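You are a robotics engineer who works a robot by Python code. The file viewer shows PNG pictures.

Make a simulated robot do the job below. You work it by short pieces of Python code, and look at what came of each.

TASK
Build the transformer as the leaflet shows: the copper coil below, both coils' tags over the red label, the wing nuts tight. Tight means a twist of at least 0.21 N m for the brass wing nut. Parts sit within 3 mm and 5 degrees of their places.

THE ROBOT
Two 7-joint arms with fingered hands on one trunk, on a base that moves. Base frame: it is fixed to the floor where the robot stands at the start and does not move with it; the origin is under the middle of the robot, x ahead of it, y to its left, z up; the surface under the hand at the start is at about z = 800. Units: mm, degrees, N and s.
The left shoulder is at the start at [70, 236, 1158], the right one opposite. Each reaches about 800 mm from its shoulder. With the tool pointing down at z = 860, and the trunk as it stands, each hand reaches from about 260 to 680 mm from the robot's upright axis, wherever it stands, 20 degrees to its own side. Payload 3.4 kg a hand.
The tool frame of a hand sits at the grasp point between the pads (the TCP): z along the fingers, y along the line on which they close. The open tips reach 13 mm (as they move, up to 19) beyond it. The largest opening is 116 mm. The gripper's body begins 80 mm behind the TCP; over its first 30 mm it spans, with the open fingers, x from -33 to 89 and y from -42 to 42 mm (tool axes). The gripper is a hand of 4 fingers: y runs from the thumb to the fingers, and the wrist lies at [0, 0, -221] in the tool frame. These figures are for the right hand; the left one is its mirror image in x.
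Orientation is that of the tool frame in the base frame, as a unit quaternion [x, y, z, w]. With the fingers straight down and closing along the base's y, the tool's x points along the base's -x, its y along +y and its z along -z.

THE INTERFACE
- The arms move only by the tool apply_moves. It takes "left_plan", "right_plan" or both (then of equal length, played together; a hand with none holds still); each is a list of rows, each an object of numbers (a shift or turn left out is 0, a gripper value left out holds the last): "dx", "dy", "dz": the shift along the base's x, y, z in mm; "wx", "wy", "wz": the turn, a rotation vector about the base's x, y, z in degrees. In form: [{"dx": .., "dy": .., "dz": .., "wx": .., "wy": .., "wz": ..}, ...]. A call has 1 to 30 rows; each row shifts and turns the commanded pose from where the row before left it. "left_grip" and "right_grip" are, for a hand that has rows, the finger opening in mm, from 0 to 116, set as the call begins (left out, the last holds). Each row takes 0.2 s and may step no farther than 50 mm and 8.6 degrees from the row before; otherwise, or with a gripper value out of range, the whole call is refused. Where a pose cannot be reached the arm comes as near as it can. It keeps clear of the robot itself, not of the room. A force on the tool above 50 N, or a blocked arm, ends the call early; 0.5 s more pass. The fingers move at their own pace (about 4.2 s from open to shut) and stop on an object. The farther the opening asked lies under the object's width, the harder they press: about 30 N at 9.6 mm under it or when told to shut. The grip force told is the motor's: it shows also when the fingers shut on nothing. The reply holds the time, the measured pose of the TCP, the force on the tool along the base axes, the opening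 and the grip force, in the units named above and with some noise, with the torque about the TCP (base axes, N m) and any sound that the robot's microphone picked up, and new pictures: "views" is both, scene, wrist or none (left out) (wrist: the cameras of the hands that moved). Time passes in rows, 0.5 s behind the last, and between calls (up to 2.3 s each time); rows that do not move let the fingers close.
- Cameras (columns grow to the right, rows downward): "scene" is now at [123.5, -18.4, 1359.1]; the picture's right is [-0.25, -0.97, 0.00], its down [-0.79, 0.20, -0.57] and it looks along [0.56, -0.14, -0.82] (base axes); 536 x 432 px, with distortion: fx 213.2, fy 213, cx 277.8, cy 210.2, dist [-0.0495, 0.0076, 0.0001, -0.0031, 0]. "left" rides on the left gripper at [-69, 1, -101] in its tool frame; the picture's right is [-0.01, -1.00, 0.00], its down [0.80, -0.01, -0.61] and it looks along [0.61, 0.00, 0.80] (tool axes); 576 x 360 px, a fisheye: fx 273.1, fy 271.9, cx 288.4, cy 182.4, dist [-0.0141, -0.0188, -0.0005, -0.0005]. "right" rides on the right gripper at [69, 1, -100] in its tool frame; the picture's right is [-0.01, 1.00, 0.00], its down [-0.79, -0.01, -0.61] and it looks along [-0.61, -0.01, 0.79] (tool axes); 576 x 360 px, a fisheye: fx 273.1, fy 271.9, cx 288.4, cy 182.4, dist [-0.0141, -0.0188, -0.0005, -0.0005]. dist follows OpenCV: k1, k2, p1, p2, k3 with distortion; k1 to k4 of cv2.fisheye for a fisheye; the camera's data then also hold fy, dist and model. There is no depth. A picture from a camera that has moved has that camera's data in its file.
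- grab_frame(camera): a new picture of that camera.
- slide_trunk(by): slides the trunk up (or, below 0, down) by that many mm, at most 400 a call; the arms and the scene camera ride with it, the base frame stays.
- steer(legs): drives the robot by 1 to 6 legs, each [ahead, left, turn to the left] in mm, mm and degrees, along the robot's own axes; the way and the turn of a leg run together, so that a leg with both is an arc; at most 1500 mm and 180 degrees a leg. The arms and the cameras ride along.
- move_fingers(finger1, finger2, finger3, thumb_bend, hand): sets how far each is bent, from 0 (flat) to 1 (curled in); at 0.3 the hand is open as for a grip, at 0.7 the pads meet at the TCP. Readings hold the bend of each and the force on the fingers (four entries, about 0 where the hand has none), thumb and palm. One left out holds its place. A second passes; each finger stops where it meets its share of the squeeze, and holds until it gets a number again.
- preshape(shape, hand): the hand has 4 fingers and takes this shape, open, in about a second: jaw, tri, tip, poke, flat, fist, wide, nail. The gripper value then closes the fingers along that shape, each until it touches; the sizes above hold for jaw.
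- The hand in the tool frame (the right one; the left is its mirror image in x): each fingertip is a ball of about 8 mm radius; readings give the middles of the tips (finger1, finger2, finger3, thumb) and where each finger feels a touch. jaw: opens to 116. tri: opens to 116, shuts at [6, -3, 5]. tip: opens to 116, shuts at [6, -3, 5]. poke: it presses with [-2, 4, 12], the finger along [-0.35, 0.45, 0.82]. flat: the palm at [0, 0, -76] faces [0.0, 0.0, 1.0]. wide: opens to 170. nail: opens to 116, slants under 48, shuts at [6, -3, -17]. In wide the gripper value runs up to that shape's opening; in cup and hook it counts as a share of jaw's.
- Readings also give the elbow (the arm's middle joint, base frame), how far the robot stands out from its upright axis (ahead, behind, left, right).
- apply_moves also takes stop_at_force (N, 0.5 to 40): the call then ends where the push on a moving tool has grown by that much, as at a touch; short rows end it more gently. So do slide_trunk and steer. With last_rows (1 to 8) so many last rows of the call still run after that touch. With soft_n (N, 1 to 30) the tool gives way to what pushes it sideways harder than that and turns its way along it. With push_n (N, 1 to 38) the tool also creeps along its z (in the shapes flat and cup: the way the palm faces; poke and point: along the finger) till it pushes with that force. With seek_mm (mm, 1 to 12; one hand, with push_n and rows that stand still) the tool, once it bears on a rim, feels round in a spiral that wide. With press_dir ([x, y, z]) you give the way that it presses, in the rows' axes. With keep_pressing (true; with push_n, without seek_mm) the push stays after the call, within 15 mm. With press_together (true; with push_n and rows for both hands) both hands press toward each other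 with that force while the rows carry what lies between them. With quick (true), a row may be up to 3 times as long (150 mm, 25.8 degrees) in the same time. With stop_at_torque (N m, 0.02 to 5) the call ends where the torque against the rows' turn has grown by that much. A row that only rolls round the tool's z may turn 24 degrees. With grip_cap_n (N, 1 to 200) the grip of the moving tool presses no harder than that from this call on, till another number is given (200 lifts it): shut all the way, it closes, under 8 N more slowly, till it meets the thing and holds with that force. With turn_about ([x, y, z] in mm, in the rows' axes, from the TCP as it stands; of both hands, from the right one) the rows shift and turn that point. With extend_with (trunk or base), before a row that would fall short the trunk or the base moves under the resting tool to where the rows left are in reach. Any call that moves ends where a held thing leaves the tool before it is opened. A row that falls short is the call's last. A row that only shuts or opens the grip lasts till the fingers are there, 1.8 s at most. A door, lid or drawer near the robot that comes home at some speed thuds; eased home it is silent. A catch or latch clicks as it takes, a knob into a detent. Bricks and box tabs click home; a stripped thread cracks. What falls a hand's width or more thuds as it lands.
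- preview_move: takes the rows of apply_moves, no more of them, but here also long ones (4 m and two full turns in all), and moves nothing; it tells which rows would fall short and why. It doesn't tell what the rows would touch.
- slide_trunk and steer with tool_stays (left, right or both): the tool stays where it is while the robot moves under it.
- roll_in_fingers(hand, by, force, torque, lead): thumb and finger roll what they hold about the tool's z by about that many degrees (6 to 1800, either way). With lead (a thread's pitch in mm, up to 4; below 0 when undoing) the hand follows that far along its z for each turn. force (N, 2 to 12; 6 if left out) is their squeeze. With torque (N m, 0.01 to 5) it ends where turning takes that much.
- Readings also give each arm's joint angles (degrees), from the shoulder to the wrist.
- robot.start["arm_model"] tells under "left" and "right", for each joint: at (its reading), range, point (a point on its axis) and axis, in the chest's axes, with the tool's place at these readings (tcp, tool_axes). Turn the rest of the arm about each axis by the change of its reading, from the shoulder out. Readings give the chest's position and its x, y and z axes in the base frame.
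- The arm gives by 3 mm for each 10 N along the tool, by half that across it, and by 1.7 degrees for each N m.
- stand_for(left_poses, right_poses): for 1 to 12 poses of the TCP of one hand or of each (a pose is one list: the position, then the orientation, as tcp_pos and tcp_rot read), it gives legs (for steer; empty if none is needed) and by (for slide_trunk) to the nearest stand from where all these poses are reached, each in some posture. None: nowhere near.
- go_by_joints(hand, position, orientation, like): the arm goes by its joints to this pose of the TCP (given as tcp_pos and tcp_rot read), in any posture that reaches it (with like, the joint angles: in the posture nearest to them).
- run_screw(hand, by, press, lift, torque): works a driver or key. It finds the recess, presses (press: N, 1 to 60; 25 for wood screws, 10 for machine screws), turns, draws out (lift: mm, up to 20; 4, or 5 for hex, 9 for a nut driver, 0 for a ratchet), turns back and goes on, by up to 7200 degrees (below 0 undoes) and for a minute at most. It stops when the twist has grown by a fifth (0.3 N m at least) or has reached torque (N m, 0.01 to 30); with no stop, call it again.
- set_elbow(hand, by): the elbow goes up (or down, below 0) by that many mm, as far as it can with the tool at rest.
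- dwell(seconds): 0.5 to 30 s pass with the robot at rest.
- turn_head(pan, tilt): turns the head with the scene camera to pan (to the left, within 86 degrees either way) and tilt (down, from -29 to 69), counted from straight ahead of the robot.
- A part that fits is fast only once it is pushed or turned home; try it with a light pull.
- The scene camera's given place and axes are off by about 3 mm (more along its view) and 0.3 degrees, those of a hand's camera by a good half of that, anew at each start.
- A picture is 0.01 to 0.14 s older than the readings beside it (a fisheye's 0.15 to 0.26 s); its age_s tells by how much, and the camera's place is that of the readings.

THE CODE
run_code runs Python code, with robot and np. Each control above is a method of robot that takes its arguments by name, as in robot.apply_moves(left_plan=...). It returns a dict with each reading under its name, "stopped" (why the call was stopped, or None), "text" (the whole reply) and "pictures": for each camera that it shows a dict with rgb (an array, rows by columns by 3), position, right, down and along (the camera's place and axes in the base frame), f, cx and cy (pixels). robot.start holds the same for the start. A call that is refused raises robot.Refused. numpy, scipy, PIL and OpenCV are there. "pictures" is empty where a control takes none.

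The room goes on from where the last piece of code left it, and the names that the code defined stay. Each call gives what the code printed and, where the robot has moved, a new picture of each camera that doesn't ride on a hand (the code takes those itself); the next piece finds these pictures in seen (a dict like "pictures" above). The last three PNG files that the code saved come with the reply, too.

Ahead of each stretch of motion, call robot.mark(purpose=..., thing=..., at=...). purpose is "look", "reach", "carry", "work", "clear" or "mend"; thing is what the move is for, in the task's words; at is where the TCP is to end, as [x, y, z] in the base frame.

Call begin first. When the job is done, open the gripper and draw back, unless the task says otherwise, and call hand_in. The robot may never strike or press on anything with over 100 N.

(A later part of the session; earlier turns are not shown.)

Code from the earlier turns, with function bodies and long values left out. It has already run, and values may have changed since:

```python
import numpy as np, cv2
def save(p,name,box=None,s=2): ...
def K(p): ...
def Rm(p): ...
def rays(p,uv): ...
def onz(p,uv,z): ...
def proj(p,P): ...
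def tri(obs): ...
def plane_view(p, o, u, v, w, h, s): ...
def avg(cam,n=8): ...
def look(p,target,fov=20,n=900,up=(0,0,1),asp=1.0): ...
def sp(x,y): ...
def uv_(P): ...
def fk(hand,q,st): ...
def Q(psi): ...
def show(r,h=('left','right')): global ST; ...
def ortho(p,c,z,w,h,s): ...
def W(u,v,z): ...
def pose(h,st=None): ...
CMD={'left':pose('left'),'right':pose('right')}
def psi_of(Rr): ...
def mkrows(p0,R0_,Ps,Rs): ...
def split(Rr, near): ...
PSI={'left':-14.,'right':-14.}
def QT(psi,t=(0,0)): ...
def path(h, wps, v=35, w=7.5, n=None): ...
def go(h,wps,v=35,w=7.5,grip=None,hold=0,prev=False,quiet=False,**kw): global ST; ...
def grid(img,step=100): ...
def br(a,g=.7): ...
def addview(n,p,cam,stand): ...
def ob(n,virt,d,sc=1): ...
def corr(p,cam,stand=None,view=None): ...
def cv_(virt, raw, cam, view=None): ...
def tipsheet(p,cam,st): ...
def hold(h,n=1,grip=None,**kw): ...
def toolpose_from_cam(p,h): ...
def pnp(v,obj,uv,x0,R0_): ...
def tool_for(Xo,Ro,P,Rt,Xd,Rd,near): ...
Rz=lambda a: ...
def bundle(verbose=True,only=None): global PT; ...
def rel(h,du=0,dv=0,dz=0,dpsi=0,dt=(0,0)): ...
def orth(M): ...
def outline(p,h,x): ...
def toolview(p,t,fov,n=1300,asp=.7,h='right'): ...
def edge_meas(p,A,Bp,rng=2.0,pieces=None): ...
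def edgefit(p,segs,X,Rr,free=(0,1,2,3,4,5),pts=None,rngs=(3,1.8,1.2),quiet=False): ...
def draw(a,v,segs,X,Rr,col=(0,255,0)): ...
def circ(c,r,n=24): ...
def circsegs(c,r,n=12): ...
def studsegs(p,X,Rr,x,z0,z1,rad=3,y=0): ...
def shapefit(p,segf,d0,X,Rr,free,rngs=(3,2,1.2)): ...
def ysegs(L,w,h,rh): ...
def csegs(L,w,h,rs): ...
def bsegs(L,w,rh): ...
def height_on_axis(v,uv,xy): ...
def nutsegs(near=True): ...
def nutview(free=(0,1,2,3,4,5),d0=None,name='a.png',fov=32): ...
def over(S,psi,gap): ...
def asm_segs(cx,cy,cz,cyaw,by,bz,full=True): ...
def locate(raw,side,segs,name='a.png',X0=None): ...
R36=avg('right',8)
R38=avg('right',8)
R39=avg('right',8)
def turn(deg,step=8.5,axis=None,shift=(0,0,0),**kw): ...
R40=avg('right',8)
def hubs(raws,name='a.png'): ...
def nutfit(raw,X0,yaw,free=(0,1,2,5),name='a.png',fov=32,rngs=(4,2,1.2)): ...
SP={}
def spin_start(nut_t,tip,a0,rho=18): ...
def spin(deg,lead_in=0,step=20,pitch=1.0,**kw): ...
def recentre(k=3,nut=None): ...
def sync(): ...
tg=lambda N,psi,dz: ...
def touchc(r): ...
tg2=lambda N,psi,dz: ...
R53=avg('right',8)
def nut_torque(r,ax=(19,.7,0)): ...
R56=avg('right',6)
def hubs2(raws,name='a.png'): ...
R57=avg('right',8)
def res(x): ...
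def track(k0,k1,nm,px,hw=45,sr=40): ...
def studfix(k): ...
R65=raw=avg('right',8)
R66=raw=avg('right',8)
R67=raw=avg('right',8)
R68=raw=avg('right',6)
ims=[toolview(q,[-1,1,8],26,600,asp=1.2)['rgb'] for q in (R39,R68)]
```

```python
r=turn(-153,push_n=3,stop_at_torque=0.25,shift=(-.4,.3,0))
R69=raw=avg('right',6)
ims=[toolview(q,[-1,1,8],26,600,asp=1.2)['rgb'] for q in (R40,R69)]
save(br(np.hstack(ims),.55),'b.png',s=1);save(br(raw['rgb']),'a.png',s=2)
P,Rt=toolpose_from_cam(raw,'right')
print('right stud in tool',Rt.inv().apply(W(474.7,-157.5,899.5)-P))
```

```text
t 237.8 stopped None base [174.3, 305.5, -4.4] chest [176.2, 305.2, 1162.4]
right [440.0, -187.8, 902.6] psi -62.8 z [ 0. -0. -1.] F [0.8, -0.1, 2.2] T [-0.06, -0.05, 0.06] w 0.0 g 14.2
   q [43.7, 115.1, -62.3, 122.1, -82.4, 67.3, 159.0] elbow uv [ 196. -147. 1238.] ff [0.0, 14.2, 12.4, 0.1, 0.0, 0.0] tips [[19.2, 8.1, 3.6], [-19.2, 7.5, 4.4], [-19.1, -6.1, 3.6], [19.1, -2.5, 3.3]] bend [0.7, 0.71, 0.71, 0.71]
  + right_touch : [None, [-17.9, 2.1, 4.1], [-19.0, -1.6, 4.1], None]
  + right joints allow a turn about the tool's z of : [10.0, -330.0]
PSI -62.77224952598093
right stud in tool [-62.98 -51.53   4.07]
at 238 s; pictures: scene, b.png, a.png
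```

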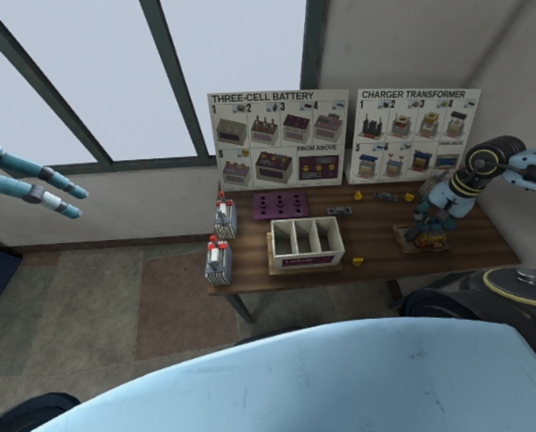

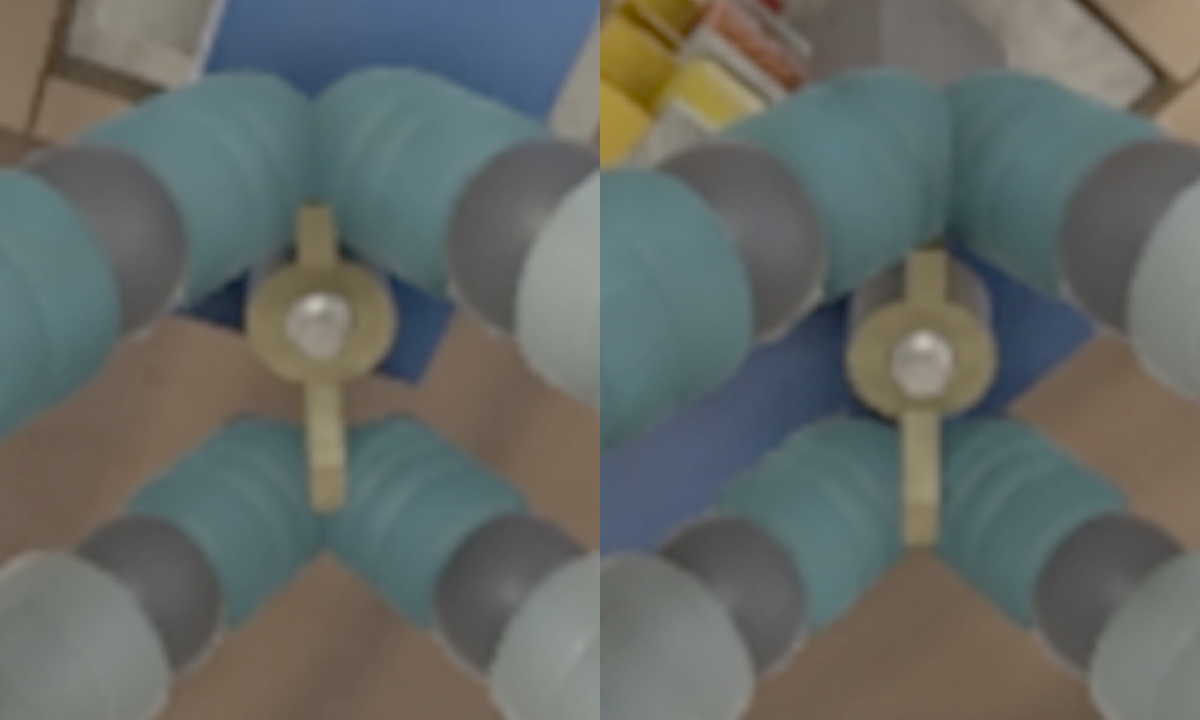

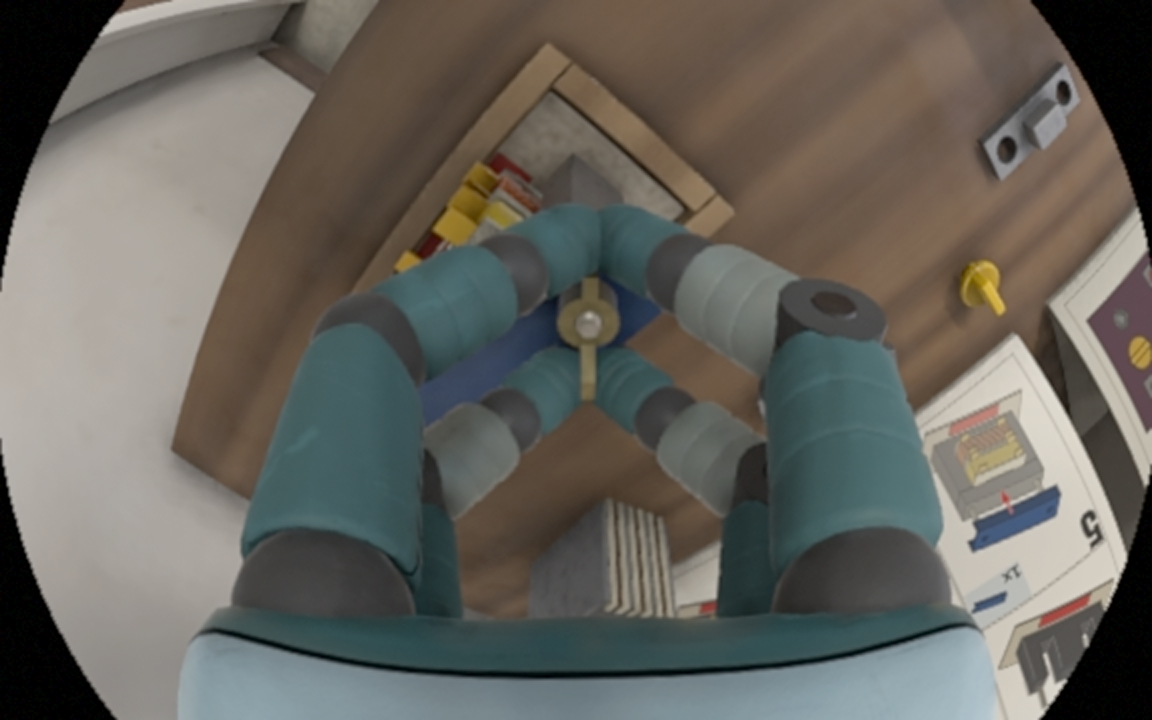

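```python
r=go('right',[rel('right',0,0,1.5)],grip=70,hold=9)
r=robot.move_fingers(finger1=0.24,hand='right');show(r,'right')
R70=raw=avg('right',6);P,Rt=toolpose_from_cam(raw,'right');print(P)
Xn,Rn,T=nutfit(raw,P+Rt.apply([-3.7,1.2,8.8]),-62.8)
```

```text
t 239.8 stopped None base [174.3, 305.5, -4.4] chest [176.1, 305.0, 1162.4]
right [440.0, -187.9, 903.1] psi -62.8 z [ 0.  0. -1.] F [0.0, 0.2, 0.5] T [0.0, -0.01, -0.03] w 69.4 g 0.1
   q [43.7, 115.1, -62.3, 122.1, -82.2, 67.4, 158.8] elbow uv [ 196. -148. 1235.] ff [0.1, 0.0, 0.1, 0.0, 0.1, 0.1] tips [[18.7, 42.9, 3.5], [-19.5, 42.6, 6.0], [-19.2, -43.2, 3.4], [18.9, -42.9, 5.7]] bend [0.46, 0.46, 0.46, 0.46]
  + left_mean force : [0.18, 0.18, 0.29]
  + right_mean force : [0.0, 0.02, -0.04]
  + right joints allow a turn about the tool's z of : [10.0, -330.0]
t 240.7 stopped None base [174.3, 305.5, -4.4] chest [176.1, 305.0, 1162.4]
right [440.0, -187.9, 903.1] psi -62.8 z [ 0.  0. -1.] F [0.0, -0.1, -0.1] T [-0.01, -0.03, -0.05] w 78.3 g 0.1
   q [43.7, 115.1, -62.3, 122.1, -82.2, 67.4, 158.8] elbow uv [ 196. -148. 1235.] ff [0.0, 0.1, 0.0, 0.0, 0.0, 0.0] tips [[19.7, 50.1, 5.1], [-19.5, 42.6, 6.0], [-19.2, -43.2, 3.4], [18.9, -42.9, 5.7]] bend [0.41, 0.46, 0.46, 0.46]
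  + left_mean force : [-0.19, 0.08, 0.13]
  + right_mean force : [0.29, -0.05, 0.17]
[ 440.37 -187.9   903.52]
edges 16 rms 0.42 uv [476.27 -78.09 896.66] rpy [  0.     0.   -64.17]
in tool [-3.52  1.75  6.87]
at 241 s; pictures: scene, a.png
```

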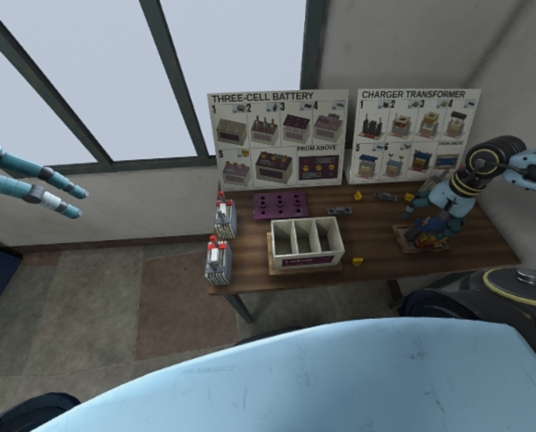

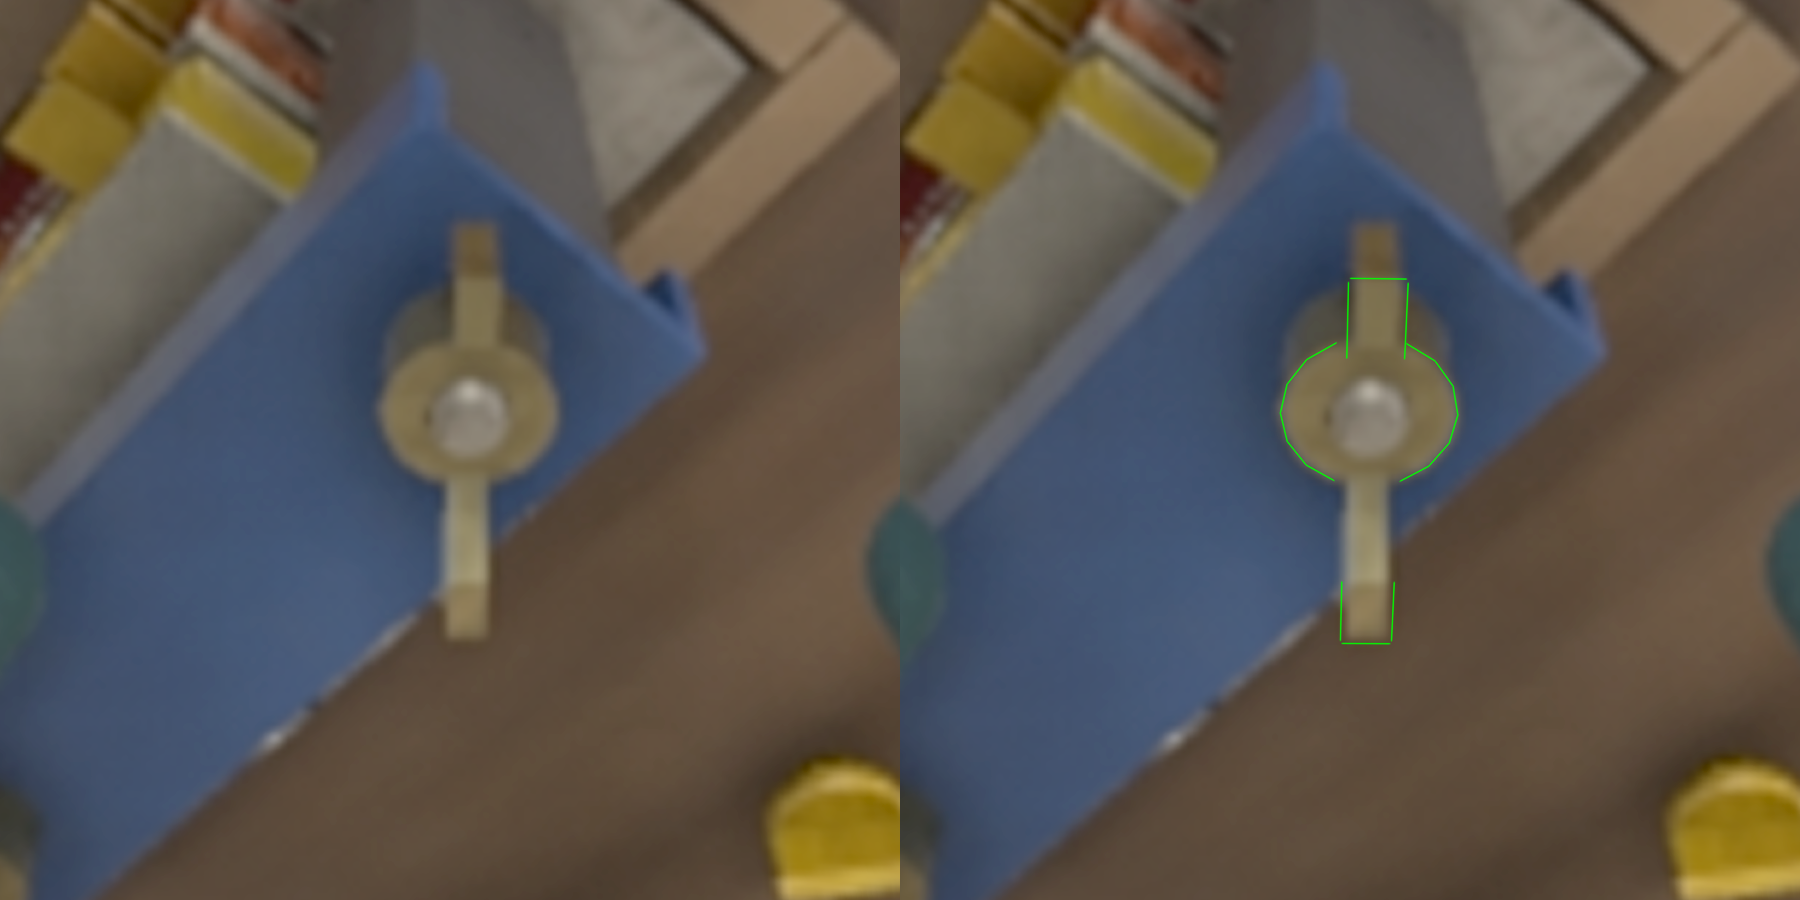

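```python
r=robot.dwell(seconds=0.5);show(r,'right')
save(br(avg('right',3)['rgb']),'a.png',s=2)
```

```text
t 241.2 stopped None base [174.3, 305.5, -4.4] chest [176.1, 305.0, 1162.4]
right [440.0, -187.9, 903.1] psi -62.8 z [ 0.  0. -1.] F [0.0, -0.3, -0.4] T [-0.02, 0.0, 0.0] w 80.7 g 0.1
   q [43.7, 115.1, -62.3, 122.1, -82.2, 67.4, 158.8] elbow uv [ 196. -148. 1235.] ff [0.1, 0.0, 0.0, 0.0, 0.1, 0.0] tips [[19.4, 52.9, 4.9], [-19.5, 42.6, 6.0], [-19.2, -43.2, 3.4], [18.9, -42.9, 5.7]] bend [0.39, 0.46, 0.46, 0.46]
  + left_mean force : [0.35, -0.15, 0.02]
  + right_mean force : [-0.29, 0.02, 0.14]
at 241 s; pictures: scene, a.png
```

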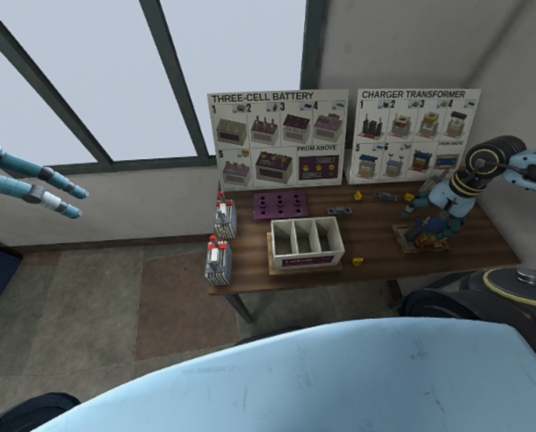

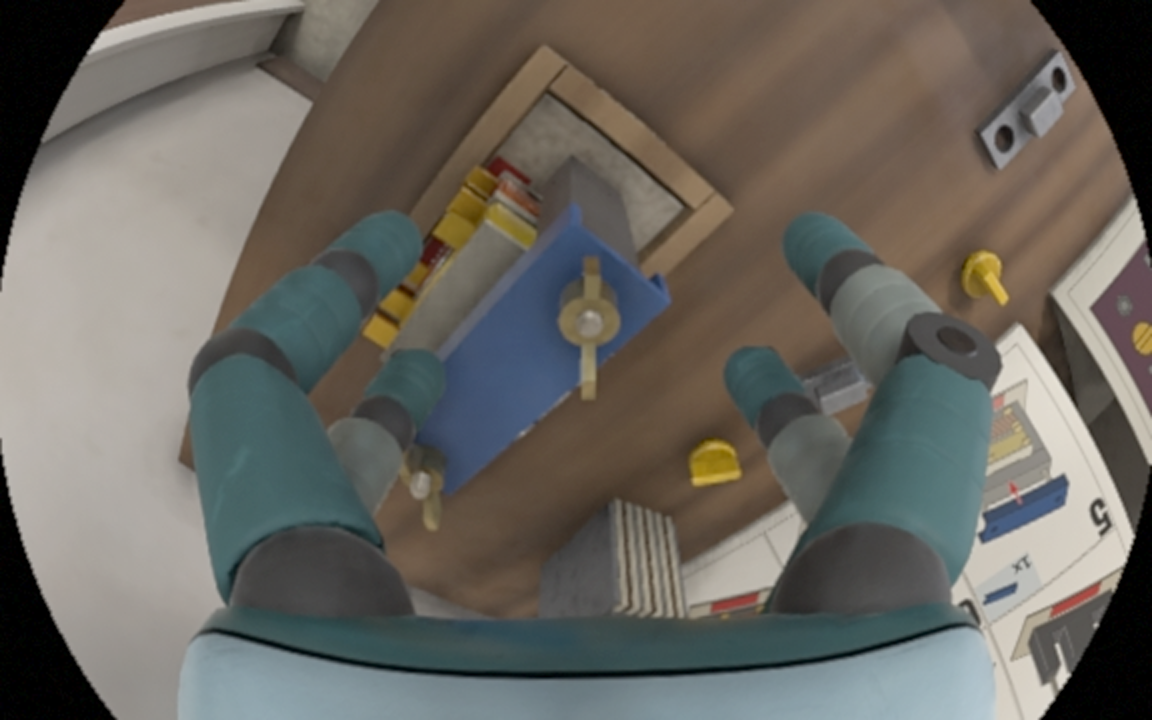

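```python
r=robot.dwell(seconds=1.5);show(r,'right')
```

```text
t 242.7 stopped None base [174.3, 305.5, -4.4] chest [176.1, 305.0, 1162.4]
right [440.0, -187.9, 903.1] psi -62.8 z [ 0.  0. -1.] F [-0.7, 0.1, -0.4] T [-0.01, -0.01, 0.0] w 89.0 g 0.1
   q [43.7, 115.1, -62.3, 122.1, -82.2, 67.4, 158.8] elbow uv [ 196. -148. 1235.] ff [0.0, 0.0, 0.0, 0.0, 0.0, 0.0] tips [[19.1, 60.7, 5.3], [-19.5, 42.6, 6.0], [-19.2, -43.2, 3.4], [18.9, -42.9, 5.7]] bend [0.34, 0.46, 0.46, 0.46]
  + left_mean force : [-0.13, 0.03, -0.04]
  + right_mean force : [-0.02, 0.33, -0.18]
at 243 s; pictures: scene
```

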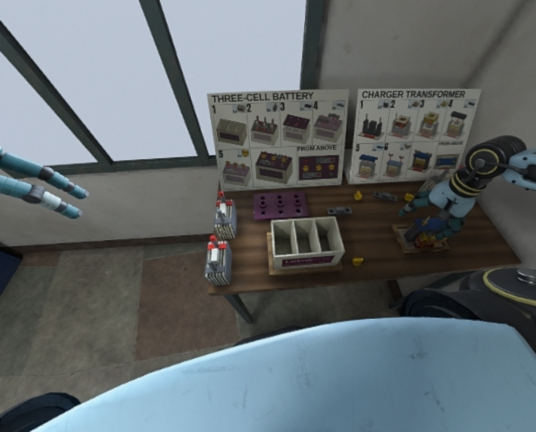

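```python
spin_start(np.array([-3.7,1.2,7.5]),[-19,42.8,5],120)
robot.mark(purpose='work',thing='second wing nut',at=[float(x) for x in SP['nut']-Q(-62.8).apply([-19,42.8,0])+[0,0,6]])
r=spin(480,lead_in=5,pitch=0.6,stop_at_force=7.5)
R71=raw=avg('right',6)
T=look(raw,SP['nut'],40,800,up=-raw['down']);save(br(T['rgb']),'a.png',s=1)
```

```text
t 250.3 stopped None base [174.3, 305.5, -4.4] chest [175.5, 305.7, 1160.5]
right [385.9, -209.4, 903.7] psi -62.9 z [ 0.  0. -1.] F [2.3, -1.4, 0.3] T [0.03, -0.05, -0.14] w 99.9 g 0.9
   q [44.8, 126.7, -70.1, 125.4, -78.3, 60.6, 149.2] elbow uv [ 151. -130. 1267.] ff [0.0, 2.8, 0.0, 0.0, 0.0, 0.0] tips [[19.0, 72.2, 2.8], [-19.3, 47.8, 4.2], [-19.2, -43.2, 3.4], [18.9, -42.9, 5.7]] bend [0.24, 0.43, 0.46, 0.46]
  + right_touch : [None, [-11.7, 47.4, 3.1], None, None]
  + right joints allow a turn about the tool's z of : [20.0, -320.0]
tip rel nut [ -9.7  -16.55] rho 19.2 angle -120
at 250 s; pictures: scene, a.png
```

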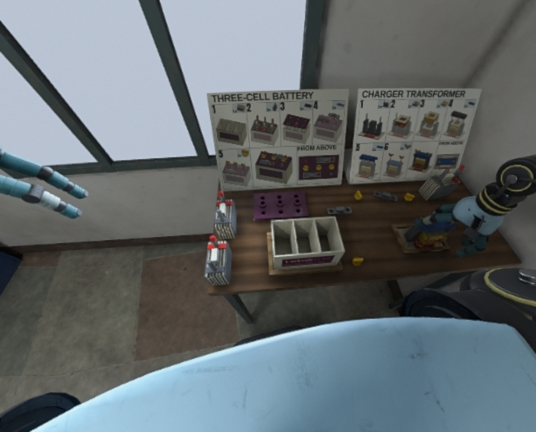

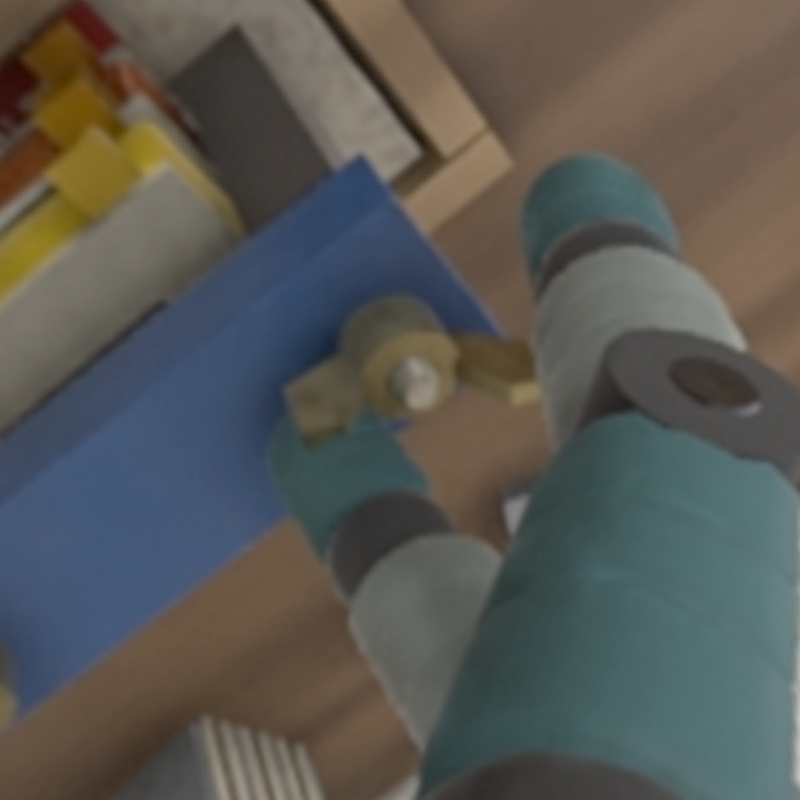

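```python
SP['tip']=np.array([-19,45.5,5]);SP['cur']=SP['cur']+[0,2.7];SP['a']=np.degrees(np.arctan2(SP['cur'][1],SP['cur'][0]))
r=spin(520,pitch=0.8,stop_at_force=7.5)
R72=raw=avg('right',6)
T=look(raw,SP['nut'],40,800,up=-raw['down']);save(br(T['rgb']),'a.png',s=1)
```

```text
t 257.4 stopped None base [174.3, 305.6, -4.4] chest [175.4, 304.8, 1161.4]
right [394.9, -176.0, 904.7] psi -62.9 z [ 0.    0.01 -1.  ] F [-3.5, -0.1, 1.2] T [0.02, -0.02, -0.03] w 99.9 g 1.4
   q [44.7, 125.1, -67.9, 130.6, -81.1, 61.6, 157.0] elbow uv [ 159. -134. 1264.] ff [0.0, 2.5, 0.0, 0.0, 0.0, 0.0] tips [[19.0, 72.2, 2.8], [-19.1, 39.4, 5.0], [-19.2, -43.2, 3.4], [18.9, -42.9, 5.7]] bend [0.24, 0.49, 0.46, 0.46]
  + right_touch : [None, [-24.3, 45.8, 0.8], None, None]
  + right joints allow a turn about the tool's z of : [10.0, -330.0]
tip rel nut [15.88  9.44] rho 18.5 angle 31
at 257 s; pictures: scene, a.png
```

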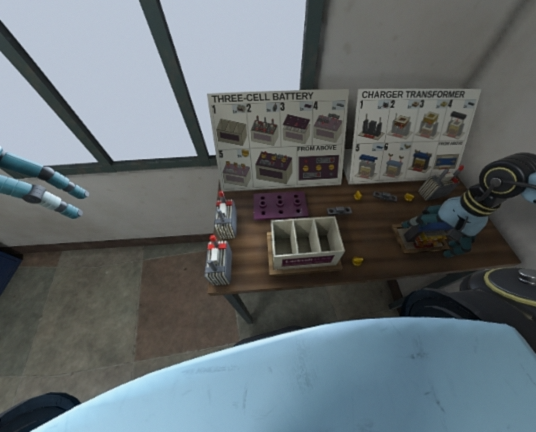

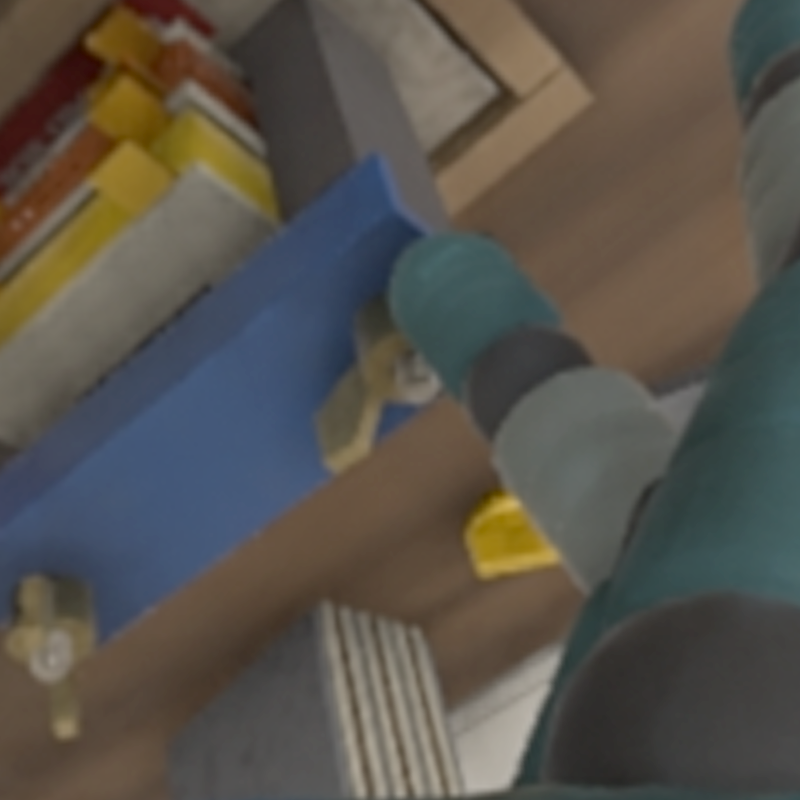

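```python
SP['tip']=np.array([-19,43.5,5]);SP['cur']=SP['cur']+[0,-2];SP['a']=np.degrees(np.arctan2(SP['cur'][1],SP['cur'][0]))
r=spin(520,pitch=1.0,stop_at_force=7.5)
R73=raw=avg('right',6)
T=look(raw,SP['nut'],40,800,up=-raw['down']);save(br(T['rgb']),'a.png',s=1)
```

```text
t 261.4 stopped stopped in row 14 (right hand): the force on the tool changed by as much as was asked; the commanded pose now lies on the row's line, as far along as the tool got base [174.2, 305.6, -4.4] chest [175.6, 305.0, 1161.4]
right [379.7, -203.1, 903.3] psi -63.3 z [ 0.  0. -1.] F [0.3, -0.8, 0.3] T [-0.03, 0.01, 0.02] w 99.9 g 0.6
   q [44.5, 128.2, -70.7, 127.5, -78.7, 59.3, 150.3] elbow uv [ 149. -130. 1275.] ff [0.1, 0.0, 0.1, 0.0, 0.0, 0.0] tips [[19.0, 72.2, 2.8], [-19.0, 43.4, 4.1], [-19.2, -43.2, 3.4], [18.9, -42.9, 5.7]] bend [0.24, 0.45, 0.46, 0.46]
  + right joints allow a turn about the tool's z of : [20.0, -320.0]
  + stopped in row 14 (right hand) : the force on the tool changed by as much as was asked; the commanded pose now lies on the row's line, as far along as the tool got
tip rel nut [ -1.58 -18.62] rho 18.7 angle -95
at 261 s; pictures: scene, a.png
```

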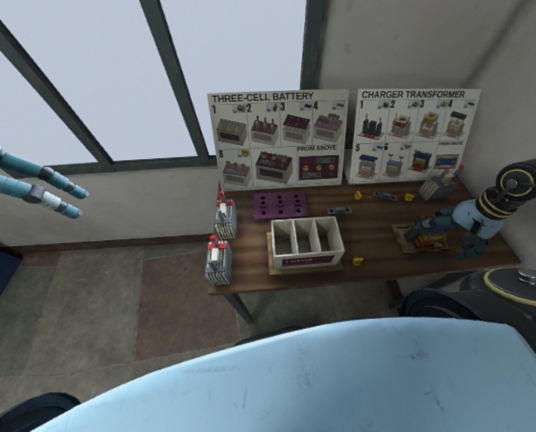

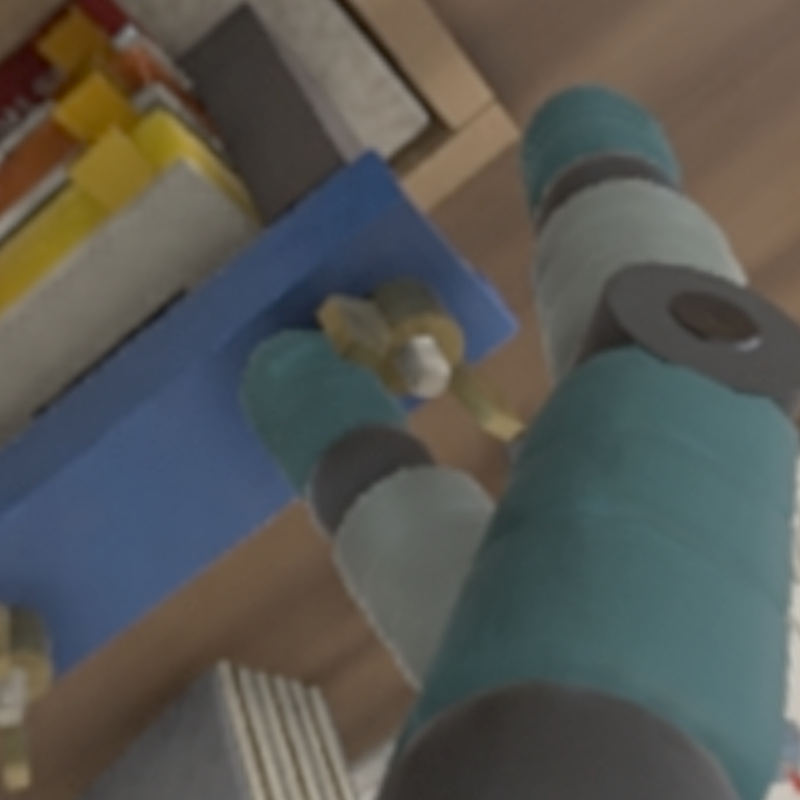

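```python
r=spin(400,pitch=1.0,step=15,stop_at_force=6.5)
R74=raw=avg('right',8)
T=look(raw,SP['nut'],40,800,up=-raw['down']);save(br(T['rgb']),'a.png',s=1)
```

```text
t 262.5 stopped stopped in row 3 (right hand): the force on the tool changed by as much as was asked; the commanded pose now lies on the row's line, as far along as the tool got base [174.3, 305.6, -4.4] chest [175.7, 305.3, 1161.4]
right [378.3, -199.3, 904.8] psi -63.4 z [ 0.01 -0.   -1.  ] F [-0.4, -0.9, 0.2] T [0.01, 0.0, 0.0] w 99.9 g 0.1
   q [44.2, 128.7, -70.5, 128.3, -78.8, 59.0, 150.9] elbow uv [ 147. -125. 1278.] ff [0.1, 0.1, 0.0, 0.0, 0.1, 0.0] tips [[19.0, 72.2, 2.8], [-18.7, 43.3, 4.3], [-19.2, -43.2, 3.4], [18.9, -42.9, 5.7]] bend [0.24, 0.46, 0.46, 0.46]
  + right joints allow a turn about the tool's z of : [20.0, -320.0]
  + stopped in row 3 (right hand) : the force on the tool changed by as much as was asked; the commanded pose now lies on the row's line, as far along as the tool got
tip rel nut [  2.35 -18.16] rho 18.3 angle -83
at 263 s; pictures: scene, a.png
```

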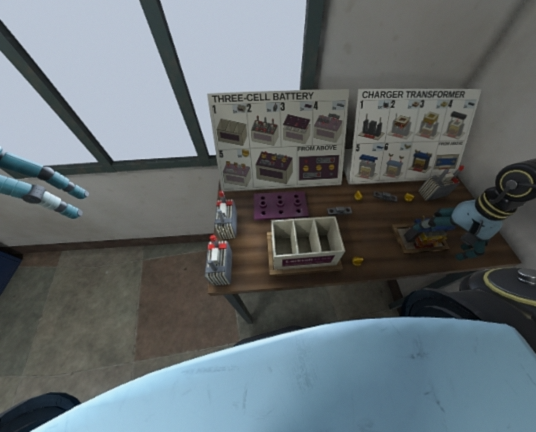

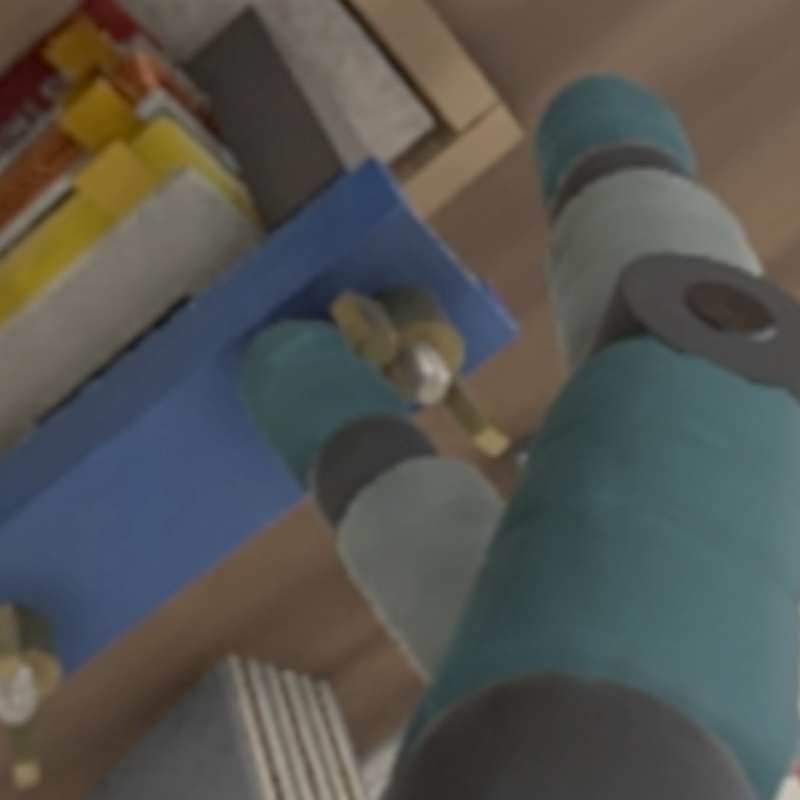

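```python
Tc=cv_(T,R74,'right')
a=onz(Tc,np.array([[345,305],[491,441.]]),902.5);d=a[0]-a[1];wd=np.degrees(np.arctan2(d[1],d[0]))%180;print('wing dir',wd,uv_(a.mean(0)),uv_(SP['nut']))
NL=np.r_[SP['nut'][:2],893.3]
ps=wd-35
tf=lambda N,psi,dz:N+[0,0,dz]-Q(psi).apply([19.2,.3,9])
sync();PSI['right']=-63.4
wps=[rel('right',0,-1,14),(NL+W(-15,-20,36),-20),(tf(NL,ps,17),ps)]
go('right',wps,prev=True)
robot.mark(purpose='reach',thing='second wing nut',at=[float(x) for x in tf(NL,ps,0)])
r=go('right',wps,v=12,w=8.2,grip=12,hold=1)
R75=raw=avg('right',8);P,Rt=toolpose_from_cam(raw,'right')
Xn,Rn,T=nutfit(raw,NL,wd)
save(br(np.hstack([toolview(q,[19,.7,26],30,700,asp=1.1)['rgb'] for q in (R53,R75)]),.6),'b.png',s=1)
```

```text
wing dir 166.08995336544274 [[470.55 -75.96 902.5 ]] [[475.78 -78.64 895.81]]
28 every row is in reach
right fingertips at the last pose, as now bent (base frame): [[387.0, -239.0, 916.0], [384.0, -191.0, 914.0], [448.0, -134.0, 914.0], [474.0, -163.0, 913.0]]
t 268.4 stopped None base [174.3, 305.5, -4.4] chest [174.7, 304.5, 1160.6]
right [428.0, -176.4, 918.1] psi -228.7 z [ 0. -0. -1.] F [-1.1, -0.3, 0.1] T [0.03, -0.02, 0.02] w 12.5 g 0.1
   q [50.8, 117.1, -65.4, 126.0, -82.5, 71.3, -33.9] elbow uv [ 179. -146. 1234.] ff [0.0, 0.0, 0.0, 0.1, 0.1, 0.0] tips [[19.0, 14.6, 5.2], [-19.1, 14.2, 4.5], [-19.0, -13.7, 4.5], [18.7, -14.8, 5.3]] bend [0.66, 0.66, 0.66, 0.65]
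  + right joints allow a turn about the tool's z of : [230.0, -140.0]
edges 10 rms 0.45 uv [476.82 -77.8  893.42] rpy [  0.    0.  166.9]
in tool [20.08 -0.81 24.12]
at 268 s; pictures: scene, a.png, b.png
```

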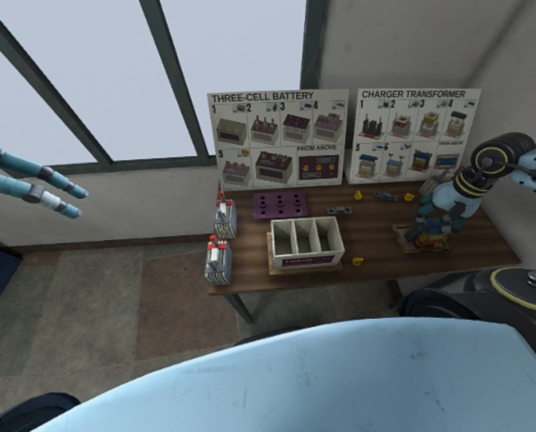

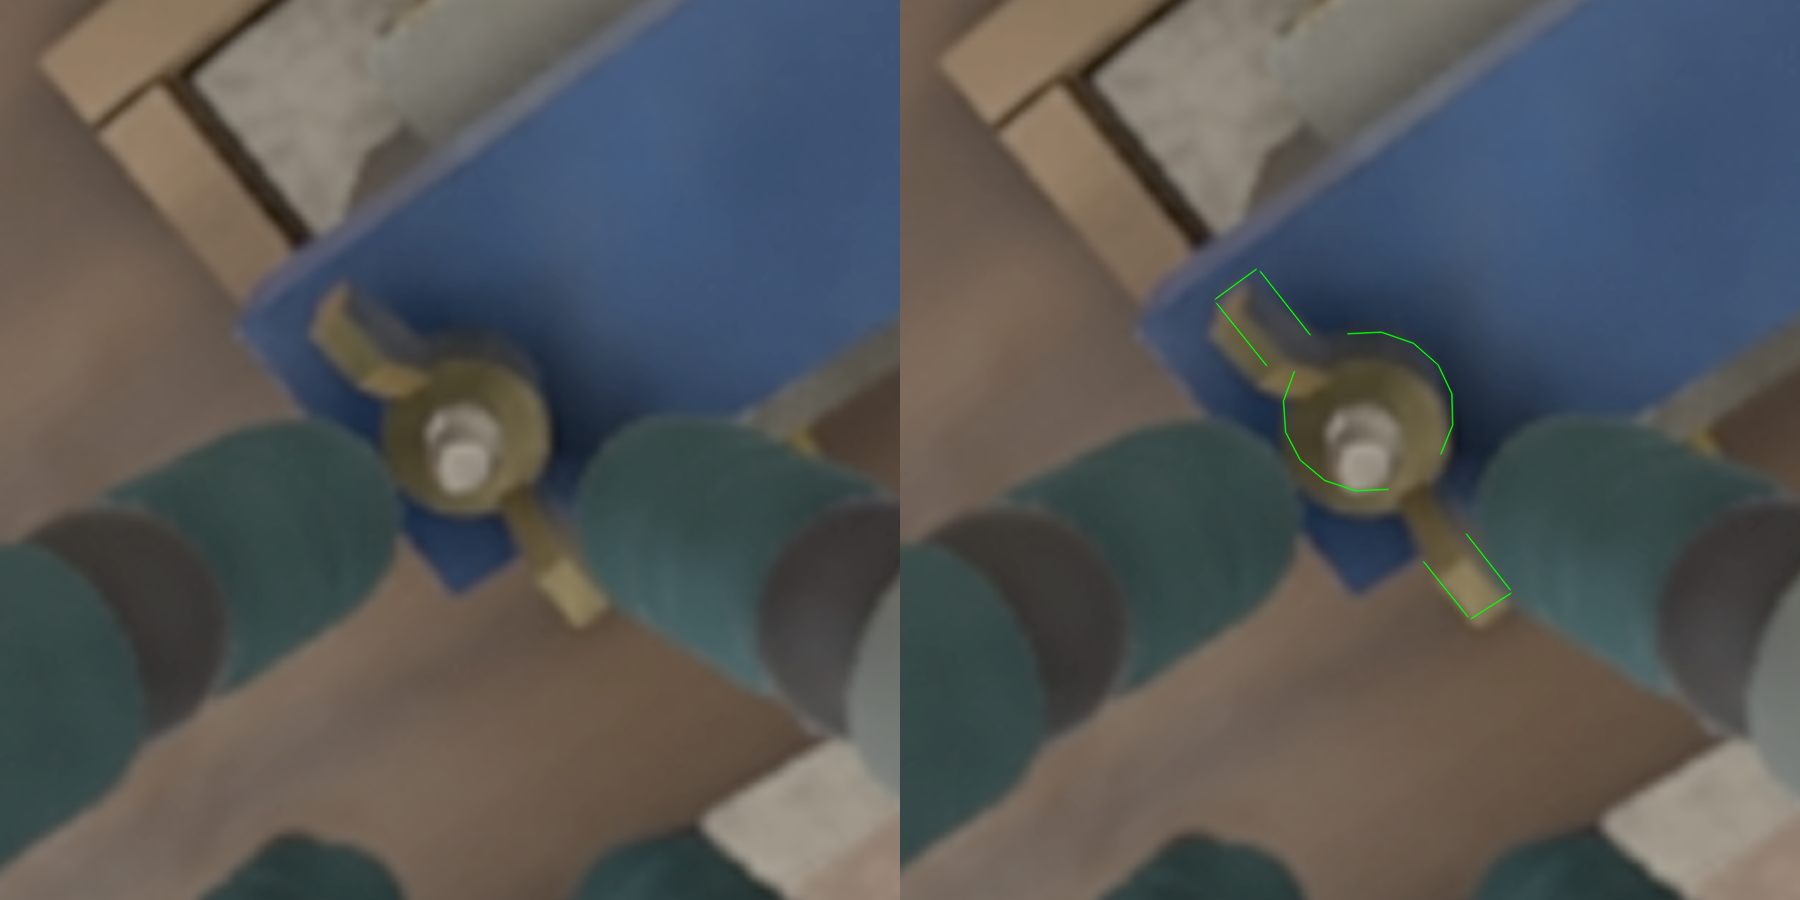

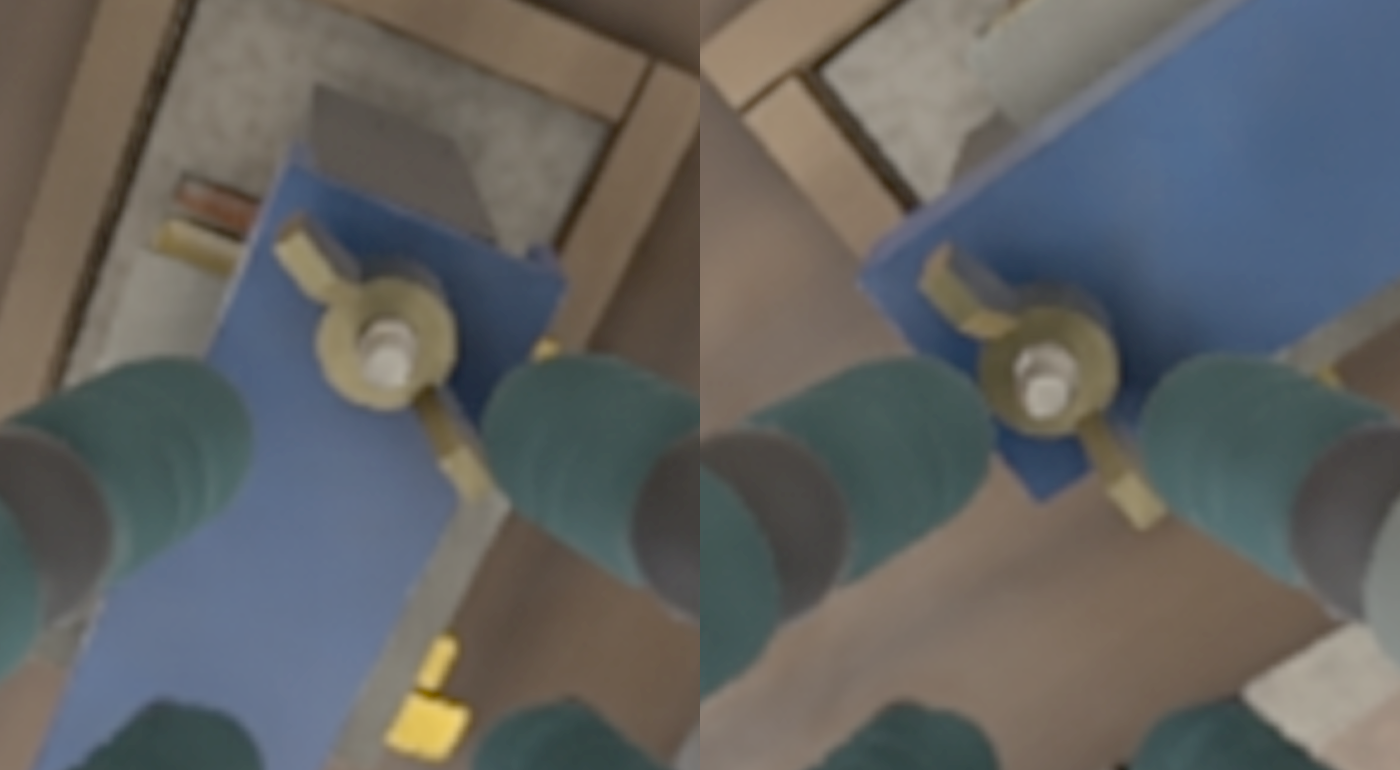

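```python
X0=onz(cv_(T,raw,'right'),np.array([[465,438.]]),893.5)[0];print(Rt.inv().apply(X0-P))
Xn,Rn,T=nutfit(raw,X0,167,free=(0,1,5))
t=Rt.inv().apply(Xn-P);d=Rt.apply(t-[19.2,.4,9]);print(d)
assert np.linalg.norm(d[:2])<3
r=go('right',[(CMD['right'][0]+d*[1,1,.35],131.2),(CMD['right'][0]+d,131.2)],v=4,stop_at_force=5,hold=1)
R76=raw=avg('right',8);P,Rt=toolpose_from_cam(raw,'right');print(P)
Xn,Rn,T=nutfit(raw,P+Rt.apply([19.2,.4,9]),167)
hubs2([R56,R57,R76],'b.png')
```

```text
[17.8  -1.08 24.05]
edges 14 rms 0.26 uv [475.11 -76.24 893.5 ] rpy [  0.     0.   171.11]
in tool [17.78 -1.11 24.05]
[  0.16   2.09 -15.04]
t 269.9 stopped None base [174.3, 305.5, -4.4] chest [174.8, 304.5, 1160.6]
right [430.0, -174.0, 902.7] psi -228.7 z [-0.  0. -1.] F [-0.1, 0.4, 0.0] T [-0.02, 0.01, 0.0] w 12.5 g 0.0
   q [49.6, 115.9, -66.9, 125.9, -84.4, 69.1, -33.0] elbow uv [ 182. -147. 1235.] ff [0.0, 0.1, 0.1, 0.1, 0.0, 0.0] tips [[19.0, 14.6, 5.2], [-19.1, 14.2, 4.5], [-19.0, -13.7, 4.5], [18.7, -14.8, 5.3]] bend [0.66, 0.66, 0.66, 0.65]
  + right joints allow a turn about the tool's z of : [200.0, -140.0]
[ 430.38 -173.36  902.3 ]
edges 16 rms 0.33 uv [474.49 -76.39 890.48] rpy [  0.     0.   167.65]
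in tool [18.99  0.83 11.73]
at 270 s; pictures: scene, a.png, b.png
```

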